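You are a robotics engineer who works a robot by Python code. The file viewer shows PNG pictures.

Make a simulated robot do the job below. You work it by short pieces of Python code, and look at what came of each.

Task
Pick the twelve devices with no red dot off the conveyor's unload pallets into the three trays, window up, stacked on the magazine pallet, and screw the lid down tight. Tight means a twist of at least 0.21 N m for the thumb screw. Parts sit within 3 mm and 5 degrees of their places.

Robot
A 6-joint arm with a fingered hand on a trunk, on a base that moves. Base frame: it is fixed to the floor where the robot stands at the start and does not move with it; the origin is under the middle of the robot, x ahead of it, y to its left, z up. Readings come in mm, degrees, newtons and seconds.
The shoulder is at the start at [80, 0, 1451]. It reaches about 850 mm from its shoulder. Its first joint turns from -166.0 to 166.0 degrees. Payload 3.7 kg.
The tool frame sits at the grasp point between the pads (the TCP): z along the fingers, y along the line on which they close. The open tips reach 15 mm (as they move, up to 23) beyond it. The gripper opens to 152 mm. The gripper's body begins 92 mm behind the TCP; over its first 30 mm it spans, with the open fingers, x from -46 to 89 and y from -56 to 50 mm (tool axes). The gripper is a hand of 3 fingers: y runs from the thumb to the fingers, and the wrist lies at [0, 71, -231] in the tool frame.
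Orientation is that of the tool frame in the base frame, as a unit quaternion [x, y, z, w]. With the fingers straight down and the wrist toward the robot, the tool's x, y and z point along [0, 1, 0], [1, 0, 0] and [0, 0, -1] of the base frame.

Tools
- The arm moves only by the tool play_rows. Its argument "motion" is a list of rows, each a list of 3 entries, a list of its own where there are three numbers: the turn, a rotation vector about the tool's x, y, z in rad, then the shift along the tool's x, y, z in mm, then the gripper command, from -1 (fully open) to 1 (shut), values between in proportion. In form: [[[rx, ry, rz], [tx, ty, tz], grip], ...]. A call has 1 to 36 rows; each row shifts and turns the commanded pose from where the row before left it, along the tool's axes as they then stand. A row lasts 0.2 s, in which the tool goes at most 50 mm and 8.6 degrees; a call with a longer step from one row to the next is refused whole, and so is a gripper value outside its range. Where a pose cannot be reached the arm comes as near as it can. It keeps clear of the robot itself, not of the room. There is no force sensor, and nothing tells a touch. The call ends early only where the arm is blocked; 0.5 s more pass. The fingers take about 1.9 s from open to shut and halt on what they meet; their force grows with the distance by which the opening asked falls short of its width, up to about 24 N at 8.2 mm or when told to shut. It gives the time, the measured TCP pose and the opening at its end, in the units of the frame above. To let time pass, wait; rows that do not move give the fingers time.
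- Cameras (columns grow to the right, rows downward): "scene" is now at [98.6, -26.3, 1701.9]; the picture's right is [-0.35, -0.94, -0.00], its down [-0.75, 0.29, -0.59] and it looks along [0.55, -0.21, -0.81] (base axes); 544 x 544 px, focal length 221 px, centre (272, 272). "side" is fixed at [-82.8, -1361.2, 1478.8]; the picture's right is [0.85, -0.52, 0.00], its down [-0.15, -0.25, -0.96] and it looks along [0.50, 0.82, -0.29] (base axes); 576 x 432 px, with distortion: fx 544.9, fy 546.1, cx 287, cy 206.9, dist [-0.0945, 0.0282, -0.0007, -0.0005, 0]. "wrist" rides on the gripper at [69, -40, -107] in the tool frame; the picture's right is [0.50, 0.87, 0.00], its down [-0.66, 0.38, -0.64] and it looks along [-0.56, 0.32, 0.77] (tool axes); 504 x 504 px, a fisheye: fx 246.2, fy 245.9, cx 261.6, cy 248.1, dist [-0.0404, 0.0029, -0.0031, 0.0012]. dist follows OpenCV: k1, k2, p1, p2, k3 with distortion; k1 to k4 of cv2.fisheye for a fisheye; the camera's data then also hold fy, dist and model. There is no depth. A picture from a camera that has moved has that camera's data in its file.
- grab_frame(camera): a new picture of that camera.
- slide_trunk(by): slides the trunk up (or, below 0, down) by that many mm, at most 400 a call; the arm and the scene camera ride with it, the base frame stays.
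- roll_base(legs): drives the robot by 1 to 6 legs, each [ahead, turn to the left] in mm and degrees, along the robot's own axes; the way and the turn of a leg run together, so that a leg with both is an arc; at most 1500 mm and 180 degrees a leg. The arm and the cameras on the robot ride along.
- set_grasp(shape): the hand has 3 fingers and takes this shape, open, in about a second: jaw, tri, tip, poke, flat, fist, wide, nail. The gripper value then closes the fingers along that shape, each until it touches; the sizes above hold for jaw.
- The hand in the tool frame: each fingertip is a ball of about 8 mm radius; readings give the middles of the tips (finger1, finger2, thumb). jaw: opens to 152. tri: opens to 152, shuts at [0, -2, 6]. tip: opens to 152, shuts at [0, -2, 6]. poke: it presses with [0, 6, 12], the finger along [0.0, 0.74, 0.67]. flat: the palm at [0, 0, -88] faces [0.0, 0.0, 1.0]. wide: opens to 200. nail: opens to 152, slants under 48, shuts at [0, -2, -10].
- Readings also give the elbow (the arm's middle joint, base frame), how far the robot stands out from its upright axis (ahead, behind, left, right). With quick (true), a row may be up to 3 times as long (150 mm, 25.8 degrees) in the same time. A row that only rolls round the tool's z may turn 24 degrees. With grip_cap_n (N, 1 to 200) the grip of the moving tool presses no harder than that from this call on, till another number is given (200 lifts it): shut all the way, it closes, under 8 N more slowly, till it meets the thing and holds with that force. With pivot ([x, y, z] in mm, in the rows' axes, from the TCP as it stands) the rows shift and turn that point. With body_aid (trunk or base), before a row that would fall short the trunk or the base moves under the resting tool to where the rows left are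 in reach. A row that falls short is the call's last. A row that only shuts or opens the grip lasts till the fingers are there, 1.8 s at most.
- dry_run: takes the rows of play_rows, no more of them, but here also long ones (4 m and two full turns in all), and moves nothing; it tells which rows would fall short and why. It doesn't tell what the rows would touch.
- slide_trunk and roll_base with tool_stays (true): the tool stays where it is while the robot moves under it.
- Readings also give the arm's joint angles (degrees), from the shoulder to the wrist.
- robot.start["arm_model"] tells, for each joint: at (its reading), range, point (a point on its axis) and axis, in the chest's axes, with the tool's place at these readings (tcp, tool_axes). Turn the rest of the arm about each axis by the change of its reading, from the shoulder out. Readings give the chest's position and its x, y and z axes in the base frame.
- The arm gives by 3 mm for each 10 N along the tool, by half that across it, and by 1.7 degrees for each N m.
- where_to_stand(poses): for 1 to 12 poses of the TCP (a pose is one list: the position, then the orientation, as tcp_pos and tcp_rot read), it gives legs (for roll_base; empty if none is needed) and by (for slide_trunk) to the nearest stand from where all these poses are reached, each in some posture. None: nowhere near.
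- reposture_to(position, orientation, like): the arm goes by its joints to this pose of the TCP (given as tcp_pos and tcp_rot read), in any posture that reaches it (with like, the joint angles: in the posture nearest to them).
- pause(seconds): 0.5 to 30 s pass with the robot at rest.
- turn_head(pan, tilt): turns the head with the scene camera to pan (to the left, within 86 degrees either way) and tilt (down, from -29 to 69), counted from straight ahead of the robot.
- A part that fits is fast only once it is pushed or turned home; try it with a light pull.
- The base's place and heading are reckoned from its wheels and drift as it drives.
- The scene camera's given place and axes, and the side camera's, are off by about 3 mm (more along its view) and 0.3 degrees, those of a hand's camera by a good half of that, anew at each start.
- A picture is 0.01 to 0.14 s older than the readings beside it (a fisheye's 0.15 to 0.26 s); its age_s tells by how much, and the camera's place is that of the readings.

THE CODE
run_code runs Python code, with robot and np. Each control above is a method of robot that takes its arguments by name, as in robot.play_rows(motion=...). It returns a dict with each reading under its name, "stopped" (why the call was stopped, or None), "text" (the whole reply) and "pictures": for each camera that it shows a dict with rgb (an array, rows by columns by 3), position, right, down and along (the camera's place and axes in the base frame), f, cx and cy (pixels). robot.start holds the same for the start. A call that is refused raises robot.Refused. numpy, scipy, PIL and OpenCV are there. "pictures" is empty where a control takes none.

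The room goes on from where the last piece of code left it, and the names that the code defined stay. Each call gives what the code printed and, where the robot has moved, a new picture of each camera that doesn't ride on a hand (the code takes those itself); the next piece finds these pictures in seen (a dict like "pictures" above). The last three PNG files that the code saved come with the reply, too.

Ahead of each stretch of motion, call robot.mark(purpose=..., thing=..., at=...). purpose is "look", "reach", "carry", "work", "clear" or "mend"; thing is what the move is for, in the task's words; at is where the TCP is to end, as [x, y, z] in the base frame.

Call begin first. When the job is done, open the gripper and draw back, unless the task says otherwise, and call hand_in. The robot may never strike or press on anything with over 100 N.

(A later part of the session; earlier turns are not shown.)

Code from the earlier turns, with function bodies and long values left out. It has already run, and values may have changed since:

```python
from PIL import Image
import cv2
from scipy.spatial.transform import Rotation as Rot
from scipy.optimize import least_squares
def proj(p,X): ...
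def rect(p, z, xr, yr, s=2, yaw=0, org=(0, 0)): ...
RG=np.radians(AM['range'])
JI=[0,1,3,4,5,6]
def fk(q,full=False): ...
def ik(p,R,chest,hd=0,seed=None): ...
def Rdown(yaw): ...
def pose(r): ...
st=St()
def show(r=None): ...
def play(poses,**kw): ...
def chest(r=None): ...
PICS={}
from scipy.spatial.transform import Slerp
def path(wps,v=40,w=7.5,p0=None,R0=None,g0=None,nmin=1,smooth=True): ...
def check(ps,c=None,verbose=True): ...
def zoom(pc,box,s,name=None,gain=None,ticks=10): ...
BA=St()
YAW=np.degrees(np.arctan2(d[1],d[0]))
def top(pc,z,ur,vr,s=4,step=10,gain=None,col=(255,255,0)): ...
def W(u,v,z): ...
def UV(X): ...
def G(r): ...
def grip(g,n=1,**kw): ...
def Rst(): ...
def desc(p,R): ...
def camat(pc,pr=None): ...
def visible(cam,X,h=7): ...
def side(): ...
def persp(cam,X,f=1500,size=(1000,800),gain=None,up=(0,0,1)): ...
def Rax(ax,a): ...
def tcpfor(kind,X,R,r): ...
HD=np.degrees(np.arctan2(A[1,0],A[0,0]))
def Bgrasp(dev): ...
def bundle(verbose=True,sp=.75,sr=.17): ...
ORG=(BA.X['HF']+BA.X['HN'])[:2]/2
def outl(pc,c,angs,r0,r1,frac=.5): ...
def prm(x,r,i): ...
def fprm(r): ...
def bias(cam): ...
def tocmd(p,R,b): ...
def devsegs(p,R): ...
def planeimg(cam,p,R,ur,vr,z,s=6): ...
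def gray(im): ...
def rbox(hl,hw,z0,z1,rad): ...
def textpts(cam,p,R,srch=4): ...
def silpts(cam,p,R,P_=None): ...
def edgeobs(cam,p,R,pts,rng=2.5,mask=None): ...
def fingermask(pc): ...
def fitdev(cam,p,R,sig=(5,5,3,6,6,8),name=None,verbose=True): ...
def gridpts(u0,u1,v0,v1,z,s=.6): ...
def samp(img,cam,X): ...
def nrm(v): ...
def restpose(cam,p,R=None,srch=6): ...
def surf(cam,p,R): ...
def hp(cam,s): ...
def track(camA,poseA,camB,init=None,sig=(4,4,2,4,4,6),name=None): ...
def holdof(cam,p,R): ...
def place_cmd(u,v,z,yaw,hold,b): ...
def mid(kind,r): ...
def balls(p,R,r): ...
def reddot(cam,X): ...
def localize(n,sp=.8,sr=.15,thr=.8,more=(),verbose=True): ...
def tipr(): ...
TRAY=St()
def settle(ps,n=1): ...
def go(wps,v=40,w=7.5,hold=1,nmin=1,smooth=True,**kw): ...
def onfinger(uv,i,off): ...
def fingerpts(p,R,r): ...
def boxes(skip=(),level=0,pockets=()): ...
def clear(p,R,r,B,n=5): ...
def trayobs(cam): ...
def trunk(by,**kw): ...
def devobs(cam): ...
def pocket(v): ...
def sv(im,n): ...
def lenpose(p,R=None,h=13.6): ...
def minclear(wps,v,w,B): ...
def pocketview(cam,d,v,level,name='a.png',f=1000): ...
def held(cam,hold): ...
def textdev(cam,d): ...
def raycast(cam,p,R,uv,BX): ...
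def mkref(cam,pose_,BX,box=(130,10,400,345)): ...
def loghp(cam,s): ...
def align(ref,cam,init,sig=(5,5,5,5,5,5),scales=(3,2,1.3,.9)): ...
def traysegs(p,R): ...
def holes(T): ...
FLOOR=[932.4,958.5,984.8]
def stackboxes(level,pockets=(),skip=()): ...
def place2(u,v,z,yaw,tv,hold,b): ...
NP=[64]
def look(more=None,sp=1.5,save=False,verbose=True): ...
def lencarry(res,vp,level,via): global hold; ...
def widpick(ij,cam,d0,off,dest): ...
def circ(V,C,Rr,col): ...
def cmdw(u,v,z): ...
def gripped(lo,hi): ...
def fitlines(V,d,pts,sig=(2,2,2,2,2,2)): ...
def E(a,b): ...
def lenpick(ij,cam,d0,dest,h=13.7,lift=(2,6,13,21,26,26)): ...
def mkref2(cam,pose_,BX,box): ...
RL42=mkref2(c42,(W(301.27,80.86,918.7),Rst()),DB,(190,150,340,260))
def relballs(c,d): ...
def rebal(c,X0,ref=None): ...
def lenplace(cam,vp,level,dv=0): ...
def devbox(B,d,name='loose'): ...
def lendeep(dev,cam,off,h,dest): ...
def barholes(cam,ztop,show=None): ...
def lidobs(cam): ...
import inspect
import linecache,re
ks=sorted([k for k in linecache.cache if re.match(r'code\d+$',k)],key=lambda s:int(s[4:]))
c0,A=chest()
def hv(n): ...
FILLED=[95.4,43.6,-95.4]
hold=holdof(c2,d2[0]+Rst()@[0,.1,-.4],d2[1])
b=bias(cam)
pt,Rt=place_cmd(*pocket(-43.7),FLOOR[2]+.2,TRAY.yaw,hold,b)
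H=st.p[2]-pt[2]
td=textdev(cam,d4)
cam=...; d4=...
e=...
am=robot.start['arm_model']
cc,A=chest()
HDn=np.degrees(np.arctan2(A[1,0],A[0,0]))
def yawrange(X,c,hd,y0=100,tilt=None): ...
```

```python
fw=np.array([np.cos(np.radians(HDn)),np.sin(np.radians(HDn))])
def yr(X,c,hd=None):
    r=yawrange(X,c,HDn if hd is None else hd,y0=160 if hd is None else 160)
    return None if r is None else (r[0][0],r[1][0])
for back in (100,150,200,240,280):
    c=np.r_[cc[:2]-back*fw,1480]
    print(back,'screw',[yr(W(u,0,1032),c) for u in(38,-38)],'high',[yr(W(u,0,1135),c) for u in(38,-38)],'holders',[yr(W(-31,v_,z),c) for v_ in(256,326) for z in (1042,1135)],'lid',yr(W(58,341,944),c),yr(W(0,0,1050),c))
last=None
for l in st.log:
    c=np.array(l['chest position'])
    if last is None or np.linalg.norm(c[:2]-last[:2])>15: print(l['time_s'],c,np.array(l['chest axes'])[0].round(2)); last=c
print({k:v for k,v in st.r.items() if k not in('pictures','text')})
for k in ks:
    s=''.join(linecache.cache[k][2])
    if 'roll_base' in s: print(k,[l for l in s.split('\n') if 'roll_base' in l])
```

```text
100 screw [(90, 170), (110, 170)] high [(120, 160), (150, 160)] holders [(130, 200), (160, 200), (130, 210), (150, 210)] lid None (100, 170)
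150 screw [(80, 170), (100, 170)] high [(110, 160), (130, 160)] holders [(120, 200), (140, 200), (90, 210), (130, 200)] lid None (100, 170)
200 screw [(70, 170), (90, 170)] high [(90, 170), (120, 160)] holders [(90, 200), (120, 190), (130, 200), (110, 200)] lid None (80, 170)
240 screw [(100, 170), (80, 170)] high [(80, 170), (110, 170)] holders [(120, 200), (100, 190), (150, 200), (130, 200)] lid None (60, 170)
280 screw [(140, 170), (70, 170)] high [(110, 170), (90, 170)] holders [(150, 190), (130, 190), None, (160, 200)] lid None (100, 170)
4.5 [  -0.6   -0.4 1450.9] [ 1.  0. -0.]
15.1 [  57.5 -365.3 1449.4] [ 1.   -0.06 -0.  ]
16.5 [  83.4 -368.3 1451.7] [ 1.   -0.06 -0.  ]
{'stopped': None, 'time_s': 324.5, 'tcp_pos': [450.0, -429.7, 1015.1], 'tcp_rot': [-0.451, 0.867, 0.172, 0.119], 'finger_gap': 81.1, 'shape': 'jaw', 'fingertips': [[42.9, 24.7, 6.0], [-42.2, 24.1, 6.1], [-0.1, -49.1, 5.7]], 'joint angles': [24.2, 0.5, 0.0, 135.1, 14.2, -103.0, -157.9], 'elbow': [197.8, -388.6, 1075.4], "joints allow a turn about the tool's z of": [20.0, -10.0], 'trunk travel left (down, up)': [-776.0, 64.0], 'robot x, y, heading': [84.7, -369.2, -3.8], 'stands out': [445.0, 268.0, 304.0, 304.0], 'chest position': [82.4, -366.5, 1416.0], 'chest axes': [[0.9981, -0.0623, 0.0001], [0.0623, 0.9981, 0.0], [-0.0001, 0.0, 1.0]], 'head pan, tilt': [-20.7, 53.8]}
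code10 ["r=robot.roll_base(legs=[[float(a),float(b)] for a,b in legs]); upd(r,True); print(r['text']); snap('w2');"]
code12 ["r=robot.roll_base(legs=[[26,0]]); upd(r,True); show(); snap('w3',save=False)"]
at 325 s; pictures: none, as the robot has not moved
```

```python
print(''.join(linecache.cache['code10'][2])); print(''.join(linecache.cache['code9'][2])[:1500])
def tr3(p,R,back,lat=0):
    ok=[]; q=np.radians([0,30,0,80,-30,-70,-120])
    for hz in range(1200,1481,10):
        qq,e=ik(p,R,np.r_[cc[:2]-back*fw+lat*np.array([-fw[1],fw[0]]),hz],HDn,q); d=np.degrees(qq)
        if e<.1 and 18<d[3]<146 and d[5]>-114 and d[6]>-171: ok.append((hz,int(d[3]),int(d[5]),int(fk(qq,True)[1][2][2]+hz)))
    return (ok[0],ok[-1]) if ok else None
R=Rdown(120+YAW)
for back in (0,60,120,180,220):
    print(back,'pick',tr3(W(54,341,944),R,back),'lift',tr3(W(54,341,1045),R,back),'place',tr3(W(-4,0,1050),R,back))
```

```text
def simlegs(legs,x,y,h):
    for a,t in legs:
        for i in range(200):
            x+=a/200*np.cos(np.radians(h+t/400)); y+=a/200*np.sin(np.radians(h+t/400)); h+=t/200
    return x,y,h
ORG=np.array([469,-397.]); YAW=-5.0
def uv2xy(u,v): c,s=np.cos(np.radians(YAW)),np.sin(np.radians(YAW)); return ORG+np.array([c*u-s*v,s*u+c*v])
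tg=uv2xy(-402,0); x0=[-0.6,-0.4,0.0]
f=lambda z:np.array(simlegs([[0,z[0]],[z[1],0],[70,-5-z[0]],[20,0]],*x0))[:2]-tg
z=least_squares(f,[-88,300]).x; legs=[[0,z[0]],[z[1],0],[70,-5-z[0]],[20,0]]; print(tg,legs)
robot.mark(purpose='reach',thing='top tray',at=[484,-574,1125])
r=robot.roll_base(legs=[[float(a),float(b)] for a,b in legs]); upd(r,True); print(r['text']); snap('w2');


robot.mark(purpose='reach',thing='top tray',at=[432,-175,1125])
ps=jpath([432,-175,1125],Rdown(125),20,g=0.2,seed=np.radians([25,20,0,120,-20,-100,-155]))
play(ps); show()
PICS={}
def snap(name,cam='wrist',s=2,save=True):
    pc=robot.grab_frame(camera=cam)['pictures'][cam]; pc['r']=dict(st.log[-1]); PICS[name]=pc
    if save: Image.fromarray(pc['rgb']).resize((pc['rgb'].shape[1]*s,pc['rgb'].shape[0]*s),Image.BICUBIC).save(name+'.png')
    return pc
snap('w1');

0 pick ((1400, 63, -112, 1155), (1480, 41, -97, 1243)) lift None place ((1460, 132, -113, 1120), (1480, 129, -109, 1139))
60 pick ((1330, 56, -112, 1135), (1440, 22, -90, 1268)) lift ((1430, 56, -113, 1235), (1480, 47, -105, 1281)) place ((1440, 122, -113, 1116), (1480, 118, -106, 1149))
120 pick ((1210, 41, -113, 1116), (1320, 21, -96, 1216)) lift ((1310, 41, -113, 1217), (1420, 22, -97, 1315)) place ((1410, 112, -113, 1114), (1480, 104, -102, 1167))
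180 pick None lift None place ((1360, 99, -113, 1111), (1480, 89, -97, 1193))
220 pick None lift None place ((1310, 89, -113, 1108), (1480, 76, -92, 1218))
at 325 s; pictures: none, as the robot has not moved
```

```python
R=Rdown(120+YAW); ctop=np.r_[cc[:2],1479]
def scene_boxes(lid=False):
    B=stackboxes(2,FILLED)
    for k,v_ in (('s1',256),('s2',326)):
        B[k+'knob']=([-44.5,v_-13.5,1022],[-17.5,v_+13.5,1047]); B[k+'shaft']=([-35,v_-4,960],[-27,v_+4,1030]); B[k+'holder']=([-44,v_-13,915],[-18,v_+13,966])
    return B
SB_=scene_boxes(); pg=W(53.7,341.2,943.7)
print(clear(pg,R,[23]*3,SB_,5))
for X in ((54,341,944),(54,341,975),(75,335,975),(125,290,1025),(120,230,1050),(100,150,1055),(30,20,1055),(-4,0,1045),(-4,0,1031)):
    q,e=ik(W(*X),R,ctop,HDn,np.radians([0,30,0,80,-30,-70,-120])); print(X,round(e,1),np.degrees(q).round())
for n in ('w121','w113','w112','w111'):
    if n in PICS: print(n,UV(pose(PICS[n]['r'])[0]))
print([ (n,UV(pose(PICS[n]['r'])[0]).round().tolist()) for n in PICS if 'r' in PICS[n] and UV(pose(PICS[n]['r'])[0])[1]>200])
```

```text
[(3.5, 's1knob', 3, 0.0), (11.3, 's2holder', 0, 1.6), (14.7, 's2knob', 0, 2.5), (14.9, 's2shaft', 0, 2.0), (19.6, 's1shaft', 3, 0.0)]
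(54, 341, 944) 0.0 [-50.  40.   0.  42. -37. -98. -69.]
(54, 341, 975) 0.0 [ -50.   39.    0.   52.  -38. -105.  -74.]
(75, 335, 975) 0.0 [ -48.   41.    0.   48.  -38. -101.  -74.]
(125, 290, 1025) 0.0 [ -40.   41.    0.   59.  -41. -105.  -87.]
(120, 230, 1050) 0.0 [ -35.   34.    0.   79.  -43. -111. -100.]
(100, 150, 1055) 0.0 [ -28.   24.    0.   97.  -44. -113. -111.]
(30, 20, 1055) 0.0 [ -13.    7.    0.  123.  -42. -111. -128.]
(-4, 0, 1045) 0.0 [ -10.    0.    0.  129.  -40. -109. -129.]
(-4, 0, 1031) 0.0 [ -10.   -1.    0.  127.  -40. -107. -126.]
w121 [124.19 -55.43 946.3 ]
w113 [  -1.57   -7.9  1018.3 ]
w112 [181.62 332.27 975.5 ]
w111 [180.83 333.2  946.  ]
[('w1', [-43.0, 228.0, 1126.0]), ('w6', [174.0, 274.0, 1051.0]), ('w7', [181.0, 333.0, 1024.0]), ('w7b', [181.0, 333.0, 1024.0]), ('w8', [182.0, 335.0, 996.0]), ('w8b', [182.0, 335.0, 996.0]), ('w9', [182.0, 332.0, 999.0]), ('w10', [180.0, 333.0, 1016.0]), ('w48', [180.0, 333.0, 997.0]), ('w49', [181.0, 333.0, 972.0]), ('w50', [181.0, 333.0, 972.0]), ('w51', [180.0, 333.0, 1000.0]), ('w109', [178.0, 335.0, 970.0]), ('w110', [178.0, 332.0, 945.0]), ('w111', [181.0, 333.0, 946.0]), ('w112', [182.0, 332.0, 976.0])]
at 325 s; pictures: none, as the robot has not moved
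```

```python
print([n for n in BA.cam if n in('w1','w2','w6','w7','w109')])
c=BA.cam['w109']; V=persp(c,W(20,310,960),700,(1100,800),(10,220)); sv(V['rgb'],'a.png')
sd_=side(); zoom(sd_,(185,200,275,290),10,'b.png')
Image.fromarray(PICS['w1']['rgb']).resize((1008,1008),Image.BICUBIC).save('c.png')
```

```text
['w6', 'w7', 'w109']
at 325 s; pictures: a.png, b.png, c.png
```

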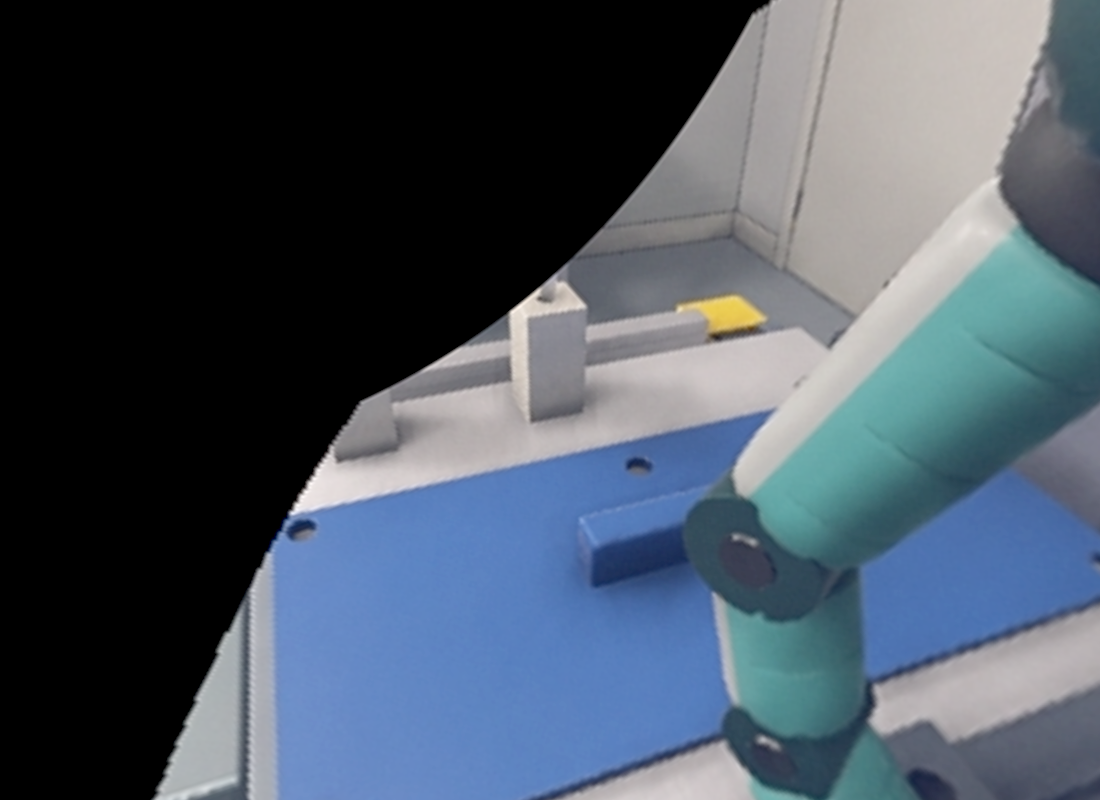

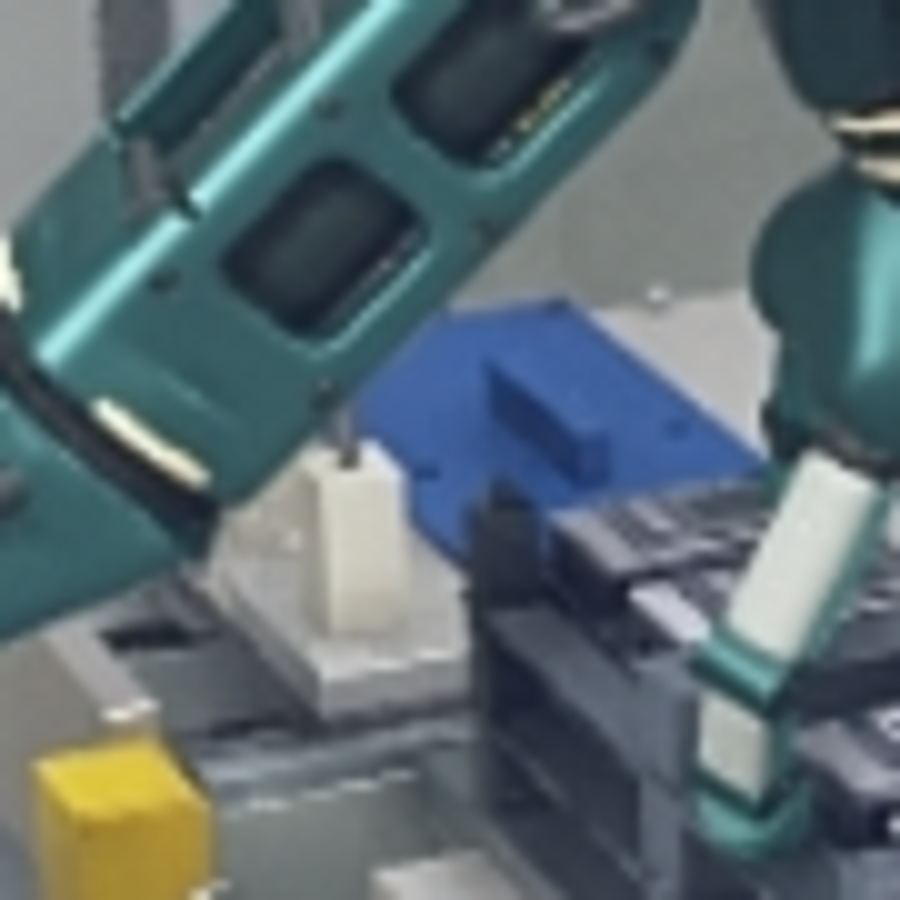

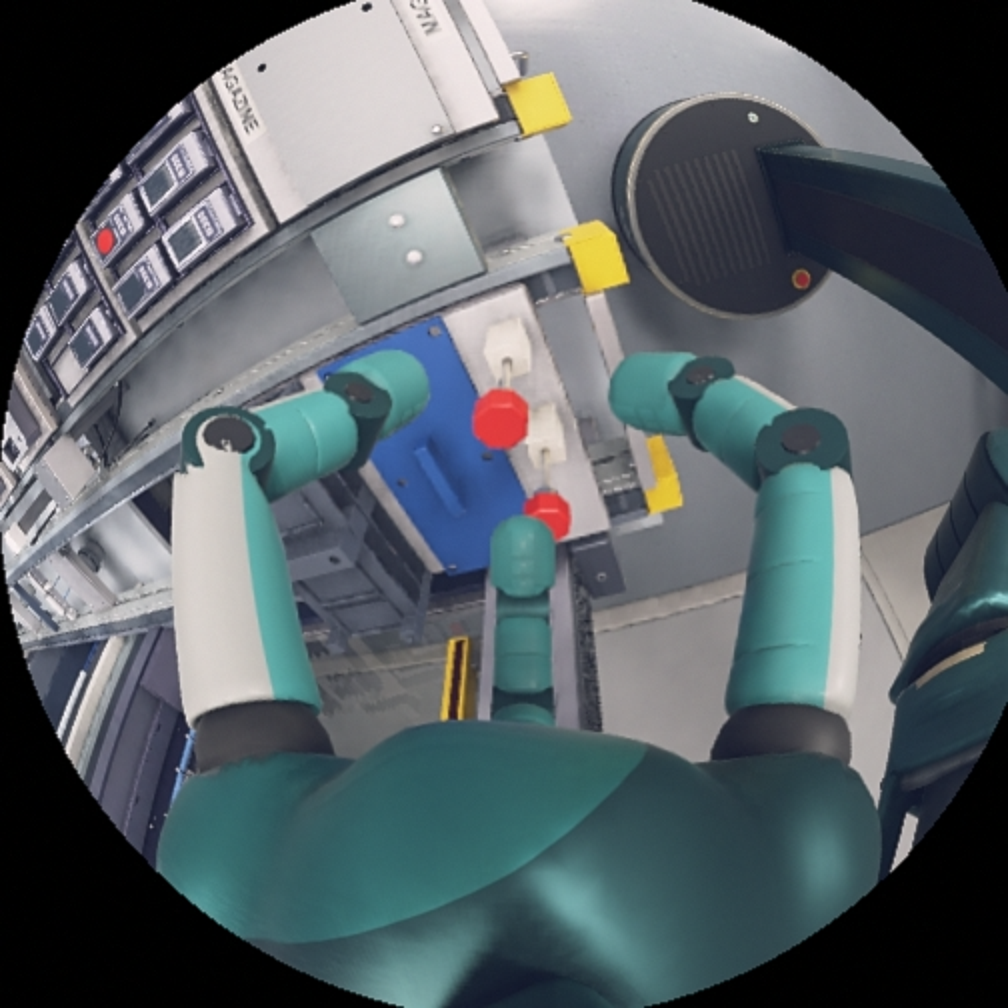

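```python
b=(np.array([.8,-1.0,-1.5]),np.eye(3)); hi=pg-b[0]+Rst()@[3,0,26]; dz=63
p=st.p+[0,0,dz]; Rm=Slerp([0,1],Rot.from_matrix([st.R,R]))
wps=[(W(70,70,1078),Rm(.3).as_matrix(),G(40)),(W(108,240,1040),Rm(.8).as_matrix(),G(28)),(hi+Rst()@[16,-8,22],R,G(25)),(hi,R,G(25))]; v=[45,45,40,18]
ps=path(wps,v,7.5,p0=p); e,Q,EL=check(ps,c=ctop); cl=[clear(p_,R_,[46-38*g_]*3,SB_,1)[0][:3] for p_,R_,g_ in ps]; print(cl)
if e<.5 and min(c_[0] for c_ in cl)>8:
    trunk(dz); robot.mark(purpose='reach',thing='lid',at=pg.tolist())
    go(wps,v); tipr(); cam=look([lidobs],2,save=True)
    sv(top(cam,924.3,(-10,130),(220,460),4,gain=(0,220)),'a.png')
```

```text
rows 13 maxerr 0.0 qmin [ -50.    2.    0.   50.  -40. -107. -154.] qmax [  19.   40.    0.  135.   10. -103.  -73.] lowest elbow [ 205. -389. 1139.]
[(46.9, 'in-43.6', 0), (45.0, 'bar', 0), (49.1, 'in43.6', 0), (49.4, 'in95.4', 0), (41.1, 'post11', 0), (58.2, 'post11', 0), (74.9, 's1knob', 0), (60.0, 's1knob', 0), (46.6, 's1knob', 0), (26.9, 's2knob', 0), (15.9, 's2knob', 0), (8.3, 's2knob', 0), (5.8, 's2knob', 0)]
at 325 s; pictures: none, as the robot has not moved
```

```python
pg=W(63.1,341.2,943.7); hi=pg-b[0]+Rst()@[1.5,0,26]
wps=[(W(70,70,1078),Rm(.3).as_matrix(),G(40)),(W(108,240,1040),Rm(.8).as_matrix(),G(28)),(hi+Rst()@[14,-8,22],R,G(23.5)),(hi,R,G(23.5))]; v=[45,45,40,18]
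ps=path(wps,v,7.5,p0=p); e,Q,EL=check(ps,c=ctop); cl=[clear(p_,R_,[46-38*g_]*3,SB_,1)[0][:3] for p_,R_,g_ in ps]; print(cl,clear(pg,R,[23.5]*3,SB_,3))
if e<.5 and min(c_[0] for c_ in cl)>8:
    trunk(dz); robot.mark(purpose='reach',thing='lid',at=pg.tolist())
    go(wps,v); tipr(); cam=look([lidobs],2,save=True)
    sv(top(cam,924.3,(-10,130),(220,460),4,gain=(0,220)),'a.png')
```

```text
rows 13 maxerr 0.0 qmin [ -49.    2.    0.   48.  -40. -107. -154.] qmax [  19.   41.    0.  135.   10. -102.  -73.] lowest elbow [ 205. -389. 1139.]
[(46.9, 'in-43.6', 0), (44.9, 'bar', 0), (49.1, 'in43.6', 0), (49.4, 'in95.4', 0), (41.2, 'post11', 0), (56.6, 'post11', 0), (76.2, 's1knob', 0), (61.0, 's1knob', 0), (49.0, 's1knob', 0), (32.7, 's2knob', 0), (23.4, 's2knob', 0), (16.5, 's2knob', 0), (14.0, 's2knob', 0)] [(12.7, 's1knob', 3, 0.0), (19.4, 's2holder', 0, 1.8), (23.2, 's2knob', 0, 2.5)]
trunk 63.0 [-839.0, 1.0]
t 325.9 tcp [ 450.7 -431.1 1076.7] yaw 147.1 z [ 0.05  0.41 -0.91] err [ 0.52 -1.84 -3.04] [-0.12  0.02 -0.01] gap 80.8 stop None
  q [24.2, 0.9, 0.0, 135.5, 14.3, -103.8, -157.7] chest [81.3, -368.3, 1475.5] tips [[42.3, 23.9, 5.5], [-42.2, 24.1, 6.1], [-0.1, -49.1, 5.7]]
rows 14 maxerr 0.0 qmin [ -49.    2.    0.   48.  -40. -108. -154.] qmax [  19.   42.    0.  135.   10. -102.  -73.] lowest elbow [ 207. -392. 1136.]
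t 328.9 tcp [546.8 -71.6 968.8] yaw 114.8 z [-0.  0. -1.] err [-1.95 -1.27 -2.4 ] [ 0.2   0.16 -0.04] gap 31.0 stop None
  q [-49.3, 40.5, 0.0, 48.5, -37.7, -102.4, -73.0] chest [81.4, -367.9, 1475.5] tips [[20.1, 11.6, 5.8], [-20.7, 11.7, 5.8], [-0.3, -22.6, 5.8]]
   t 328.9 gap 31.0 r [23.21 23.78 22.6 ] z [5.8 5.8 5.8]
w161 loc [  1.55   6.18 -17.5   -0.    -0.11   1.25] [('LF', 0.9), ('LN', 0.6)] tool-cmd [ -0.41   4.91 -19.9 ] [0.2  0.06 1.21]
at 329 s; pictures: scene, side, w161.png, a.png
```

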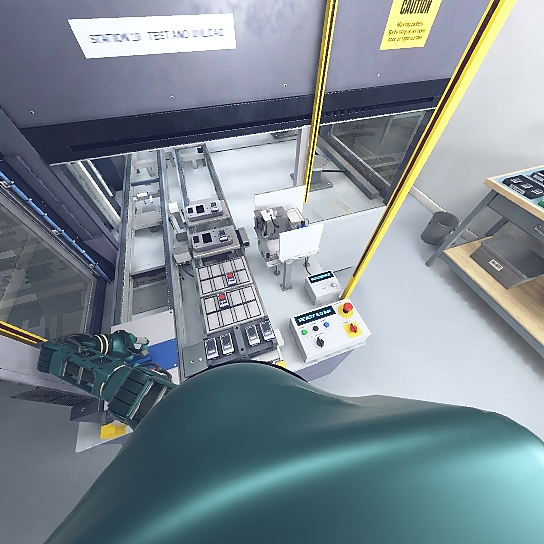

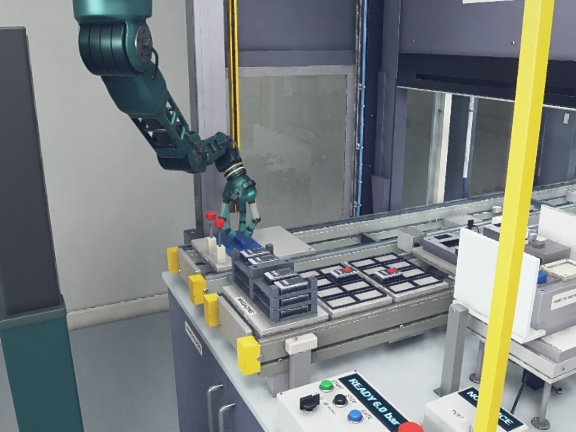

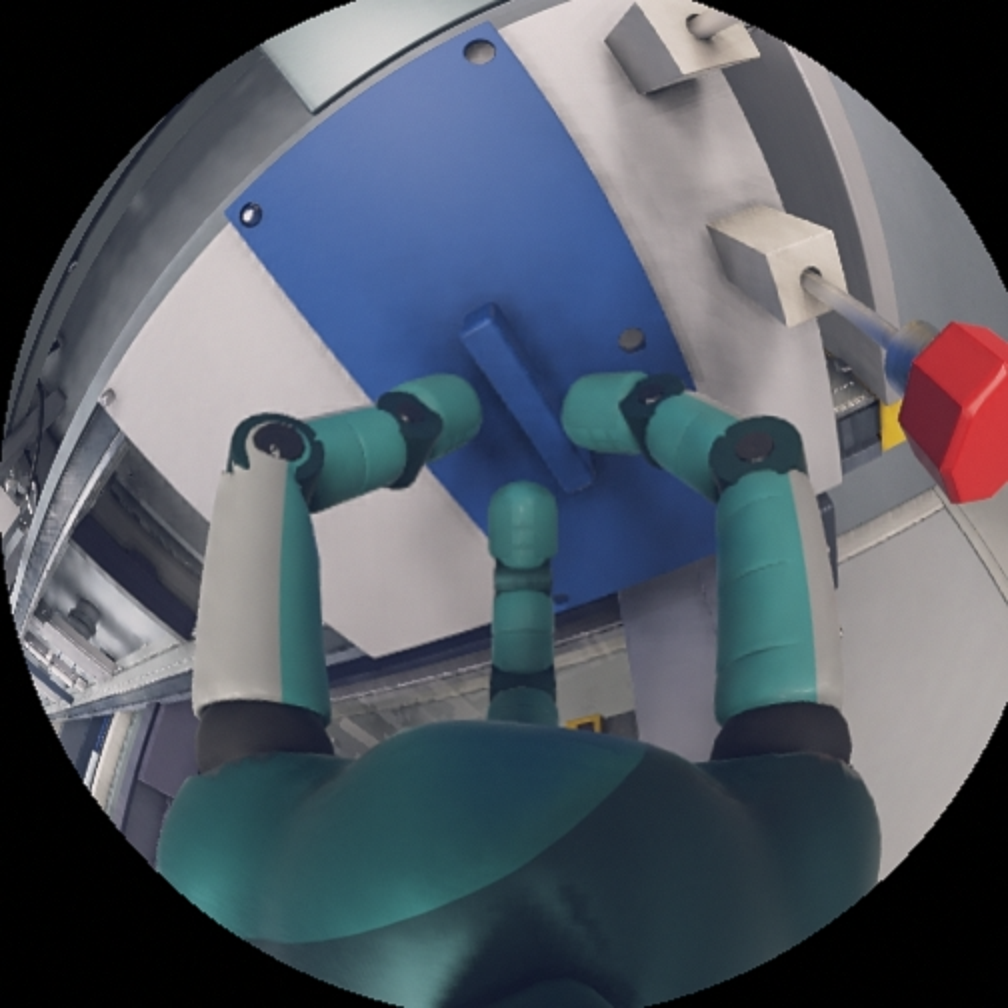

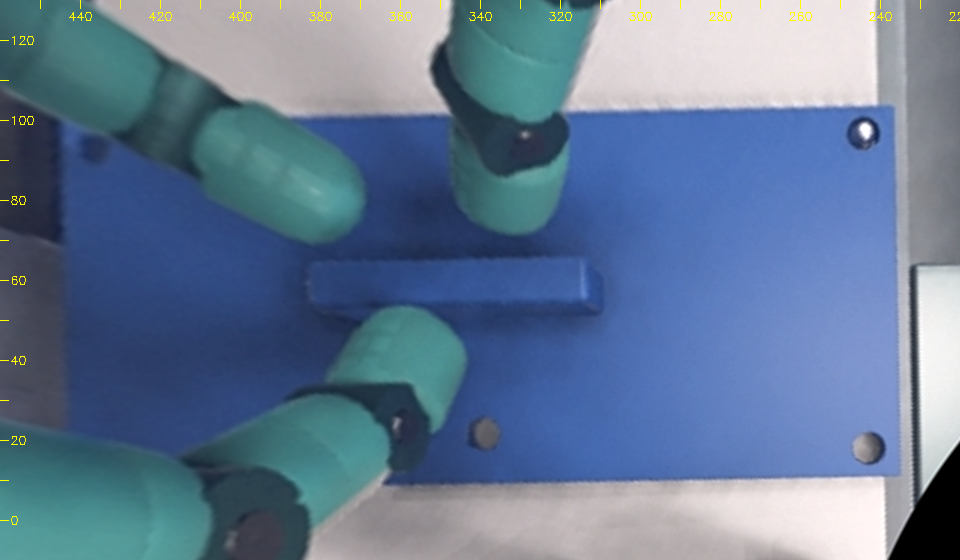

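```python
pc=PICS['w161']; c_=camat(pc,pose(pc['r']))
def holeuv(cam,X,z,rad=4.2,srch=7,n=None):
    """centre of a round hole in the blue lid, found in a flattened view"""
    u,v,_=UV(X); s=6; im=rect(cam,z,(u-srch-7,u+srch+7),(v-srch-7,v+srch+7),s,YAW,ORG).astype(np.float32); g=(im[...,2]-im[...,0])/(im.sum(2)+30)
    t=np.ones((int(12*s),int(12*s)),np.float32); cv2.circle(t,(int(6*s),int(6*s)),int(rad*s),0,-1); t=cv2.GaussianBlur(t,(0,0),2)
    m=cv2.matchTemplate(cv2.GaussianBlur(g.astype(np.float32),(0,0),1.5),t,cv2.TM_CCOEFF_NORMED); i,j=np.unravel_index(m.argmax(),m.shape)
    return W(u+srch+7-(i+6*s)/s,v+srch+7-(j+6*s)/s,z),float(m[i,j])
for k in ('LFR','LNR','LN','LFL'):
    X,s_=holeuv(c_,BA.X[k],924.3); print(k,UV(X),UV(BA.X[k]),s_)
sv(top(c_,924.3,(-10,130),(220,460),5,gain=(0,220)),'a.png'); sv(top(c_,938.3,(30,90),(290,400),9,step=5,gain=(0,200)),'b.png')
V=persp(c_,W(-31,326,1010),500,(700,800),(10,220)); sv(V['rgb'],'c.png')
```

```text
LFR [102.28 231.82 924.3 ] [101.45 233.16 924.33] 0.6514303088188171
LNR [ 13.92 234.05 924.3 ] [ 13.59 233.55 924.46] 0.9681780934333801
LN [ 20.31 341.27 924.3 ] [ 20.15 341.6  924.15] 0.9585537910461426
LFL [109.86 447.38 924.3 ] [102.86 449.21 924.28] 0.4145962595939636
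at 329 s; pictures: a.png, b.png, c.png
```

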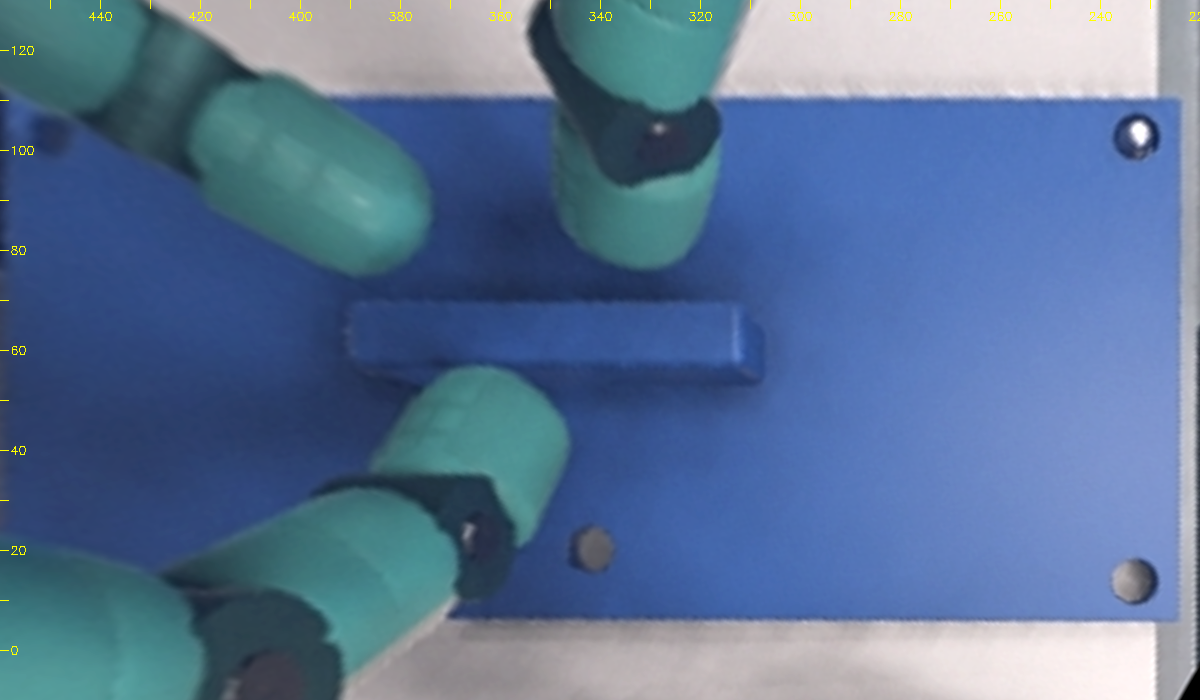

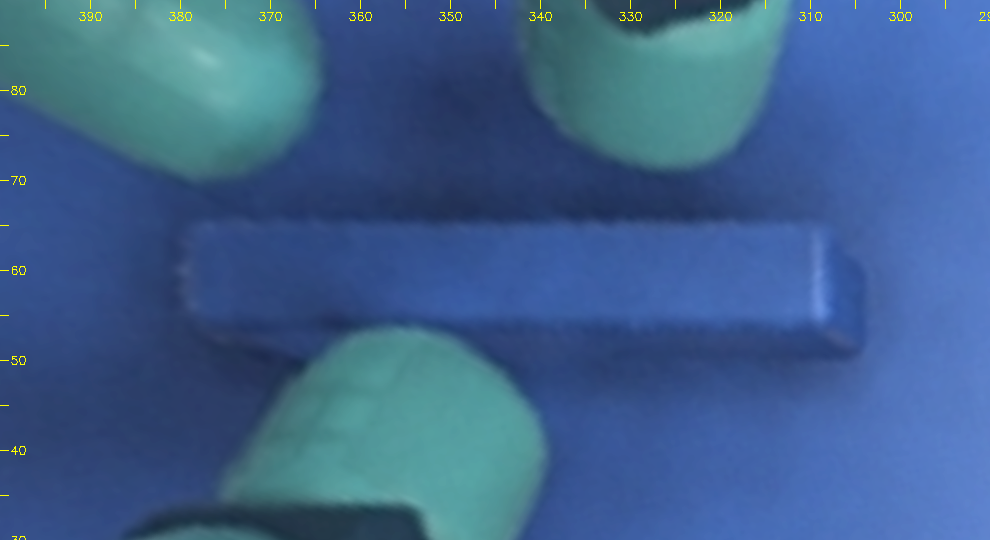

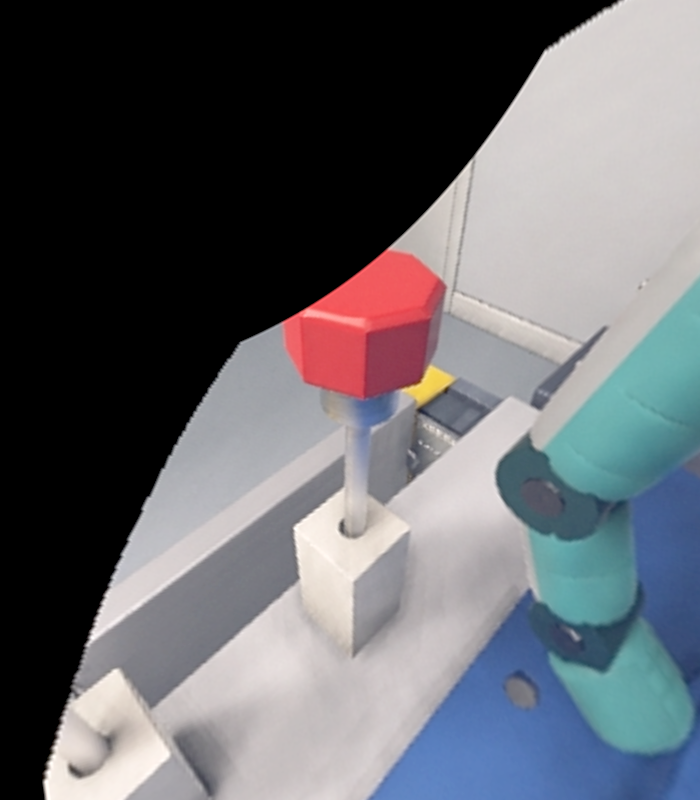

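```python
LH={'LNR':(-44.3,-108),'LN':(-38.2,0),'LF':(38.2,0),'LFR':(44.3,-108),'LFL':(44.3,108),'LNL':(-44.3,108)}
def lidobs2(cam,keys=('LNR','LN')):
    out=[]
    for k in keys:
        if visible(cam,BA.X[k],4):
            X,s_=holeuv(cam,BA.X[k],924.3)
            if s_>.85: out.append((k,BA.X[k],proj(cam,X)[0]))
    return out
cam=localize('w161',more=[lidobs2],sp=1.5); b=bias(cam); pg=W(63.6,341.2,945.4); pt=pg-b[0]; H=st.p[2]-pt[2]; print(UV(pt)-UV(st.p))
play([(pt+[0,0,H*s],st.R,st.g) for s in (.75,.45,.2,.05,0,0)]); show(); tipr()
cam=look([lidobs2],1.5,save=True); print(UV(cam['tool'][0]),UV(balls(*cam['tool'],23.3)).ravel())
sv(top(cam,942.8,(30,90),(290,400),9,step=5,gain=(0,200)),'b.png')
```

```text
w161 loc [-0.2  -0.24  1.05 -0.01  0.01 -0.03] [('LNR', 0.1), ('LN', 0.1)] tool-cmd [-2.16 -1.51 -1.35] [ 0.19  0.17 -0.08]
[  1.9    0.77 -24.45]
t 330.2 tcp [550.4 -70.6 945.8] yaw 114.8 z [-0.  0. -1.] err [-0.32 -0.87 -0.95] [ 0.2   0.16 -0.04] gap 30.7 stop None
  q [-49.1, 43.0, 0.0, 38.4, -36.9, -96.2, -68.5] chest [81.7, -368.1, 1475.5] tips [[20.1, 11.6, 5.8], [-20.7, 11.7, 5.8], [0.9, -24.0, 6.1]]
   t 330.2 gap 30.7 r [23.21 23.78 24.02] z [5.8 5.8 6.1]
w162 loc [-0.34 -0.14  0.72 -0.01  0.01 -0.05] [('LNR', 0.1), ('LN', 0.1)] tool-cmd [-0.66 -1.02 -0.23] [ 0.19  0.17 -0.09]
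[ 65.05 341.83 946.52] [ 39.12 341.89 938.26  78.01 364.26 938.2   77.94 319.4  938.06]
at 330 s; pictures: scene, side, w162.png, b.png
```

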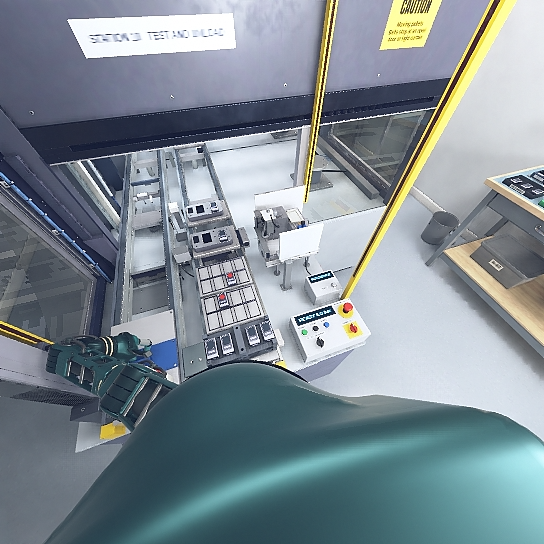

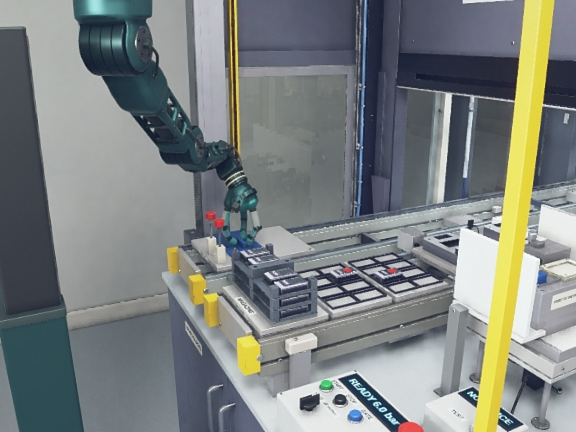

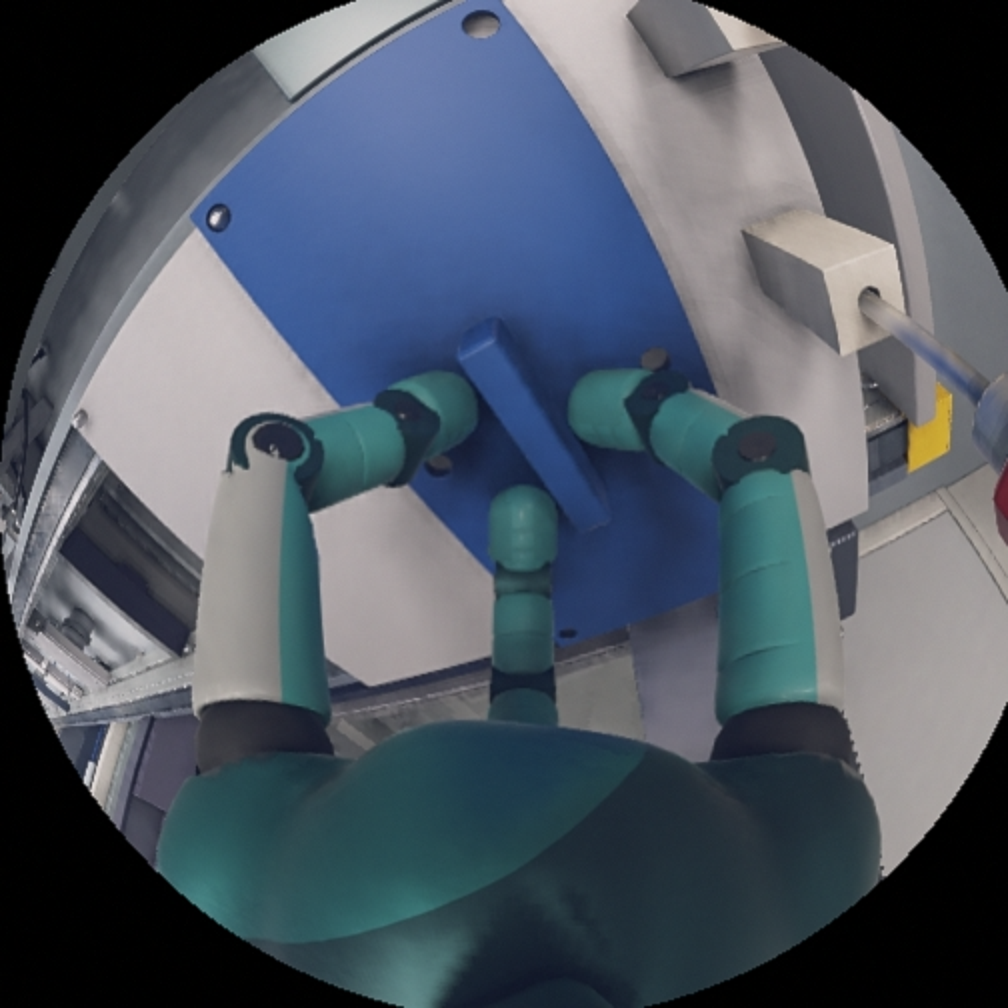

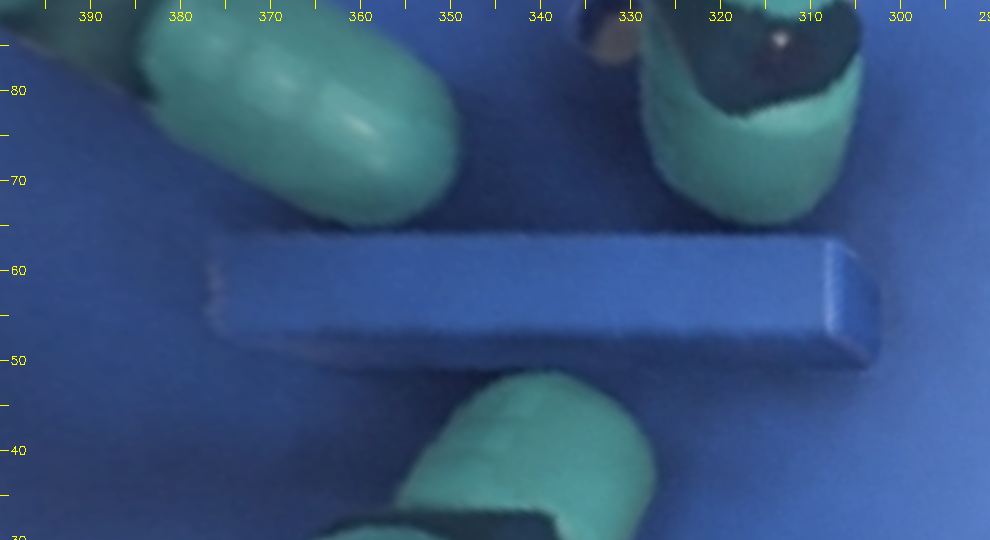

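```python
def lidfit(cam,init,keys=('LNR','LN','LF','LFR'),sig=(2,2,2,2,2,2),thr=.8,verbose=True):
    """pose of the lid (origin: middle of its top face) from its holes"""
    p0,R0=init; obs=[]; s=6; srch=6; mask=fingermask(cam).astype(np.float32)
    for k in keys:
        Xl=np.array([*LHm[k],0.]); a=np.arange(-srch-7,srch+7,1/s); A_,B_=np.meshgrid(a,a,indexing='ij'); P_=(Xl+np.c_[A_.ravel(),B_.ravel(),0*A_.ravel()])@R0.T+p0
        uv=proj(cam,P_).astype(np.float32)
        if np.hypot(*(uv.mean(0)-[261.6,248.1]))>255: continue
        im=cv2.remap(cam['rgb'],uv[:,0].reshape(A_.shape),uv[:,1].reshape(A_.shape),cv2.INTER_CUBIC).astype(np.float32); g=(im[...,2]-im[...,0])/(im.sum(2)+30)
        t=np.ones((12*s,12*s),np.float32); cv2.circle(t,(6*s,6*s),int(4.3*s),0,-1); t=cv2.GaussianBlur(t,(0,0),2)
        m=cv2.matchTemplate(cv2.GaussianBlur(g.astype(np.float32),(0,0),1.5),t,cv2.TM_CCOEFF_NORMED); i,j=np.unravel_index(m.argmax(),m.shape)
        if m[i,j]>thr: obs.append((k,Xl,proj(cam,p0+R0@(Xl+[a[i+6*s],a[j+6*s],0]))[0],m[i,j]))
    mk=lambda x:(p0+Rst()@x[:3],Rot.from_rotvec(Rst()@np.radians(x[3:])).as_matrix()@R0)
    f=lambda x:np.r_[np.ravel([(proj(cam,mk(x)[0]+mk(x)[1]@o[1])[0]-o[2])/.3 for o in obs]),x/np.array(sig)]
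    r=least_squares(f,np.zeros(6))
    if verbose: print('lid',desc(*mk(r.x)),'dx',r.x,[(o[0],round(float(o[3]),2)) for o in obs],(r.fun[:-6]*.3).round(1))
    return mk(r.x)
Lc=(BA.X['LF']+BA.X['LN'])/2; LR=Rax([0,0,1],-.35)@Rst(); LHm={k:(LR.T@(BA.X[k]-Lc))[:2] for k in('LF','LN','LNR','LFR','LFL')}; print(LHm)
L0=(Lc,LR); LHm={'LF':(38.2,0),'LN':(-38.2,0),'LNR':(-44,-108.1),'LFR':(44,-108.1),'LFL':(44,108.1),'LNL':(-44,108.1)}; L0=lidfit(cam,L0,thr=.6)
p=st.p+Rst()@[-1.2,-.4,-1.3]; play([(p,st.R,G(19))]+[(p,st.R,G(13.5))]*3,grip_cap_n=200); tipr(); c1=look([lidobs2],1.5); print(UV(c1['tool'][0]))
T=np.linalg.norm(np.array(st.r['fingertips'])[:,:2],axis=1)
if T[0]+(T[1]+T[2])/4>24:
    hl=holdof(c1,*L0); robot.mark(purpose='carry',thing='lid',at=W(5,0,1032).tolist())
    play([(p+[0,0,d],st.R,st.g) for d in (2,5,10,15,19,20,20)]); show(); tipr()
    c2=look([],1.5,save=True); c2=camat(PICS['w%d'%NP[0]],pose(st.r)); c2['tool']=pose(st.r); L1=lidfit(c2,held(c2,hl)); print(holdof(c2,*L1)[0],hl[0])
```

```text
{'LF': array([38.27, -0.14]), 'LN': array([-38.27,   0.14]), 'LNR': array([ -44.17, -107.95]), 'LFR': array([  43.69, -107.81]), 'LFL': array([ 43.78, 108.25])}
lid uvz [ 58.44 341.57 923.21] rot(u,v,z) [-1.78 -0.16 -0.48] dx [ 0.03  0.35 -1.09 -1.78 -0.15 -0.13] [('LNR', 0.96), ('LN', 0.91), ('LF', 0.81), ('LFR', 0.74)] [ 0.1 -0.6 -0.5 -0.1  0.   0.4  0.5  0.3]
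   t 331.8 gap 16.4 r [18.71  9.67  9.91] z [5.8 2.6 3. ]
w163 loc [-0.07 -0.15  1.67 -0.02  0.01 -0.21] [('LNR', 0.2), ('LN', 0.2)] tool-cmd [ 0.15 -1.64 -1.09] [ 0.18  0.17 -0.25]
[ 64.71 340.88 944.37]
at 332 s; pictures: scene, side
```

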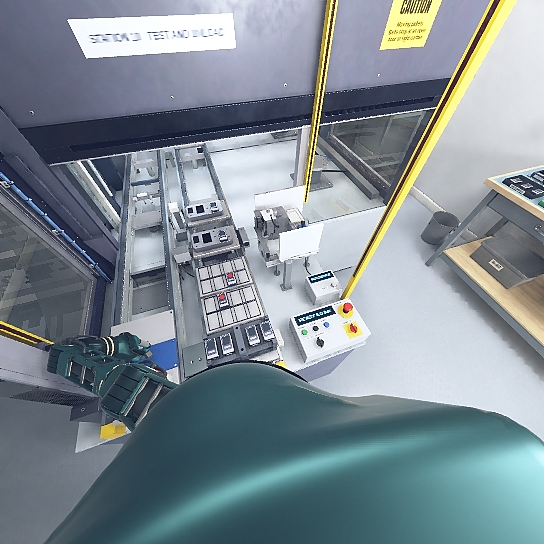

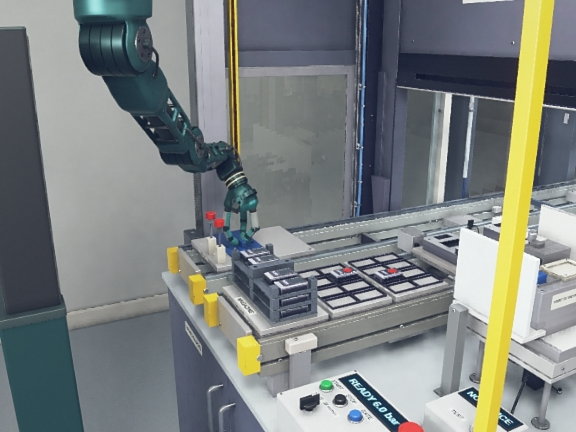

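```python
Image.fromarray(c1['rgb']).resize((1008,1008),Image.BICUBIC).save('a.png'); sv(top(c1,942.8,(30,90),(290,400),9,step=5,gain=(0,200)),'b.png'); zoom(side(),(215,200,285,270),12,'c.png');
print(UV(pose(st.r)[0]))
for n in ('w49','w50','w111','w112'): print(n,PICS[n]['r']['fingertips'],PICS[n]['r']['finger_gap'])
```

```text
[ 64.76 341.04 942.7 ]
w49 [[30.0, 17.1, 6.0], [-30.5, 17.4, 6.3], [0.2, -34.0, 5.7]] 52.1
w50 [[14.3, 8.7, 3.4], [-21.0, 12.5, 5.3], [0.2, -16.7, 3.7]] 28.9
w111 [[13.8, 8.1, 3.1], [-22.2, 12.8, 5.8], [-0.2, -17.2, 3.3]] 32.0
w112 [[13.0, 7.5, 2.2], [-22.2, 12.8, 5.8], [0.8, -15.8, 2.3]] 32.0
at 332 s; pictures: a.png, b.png, c.png
```

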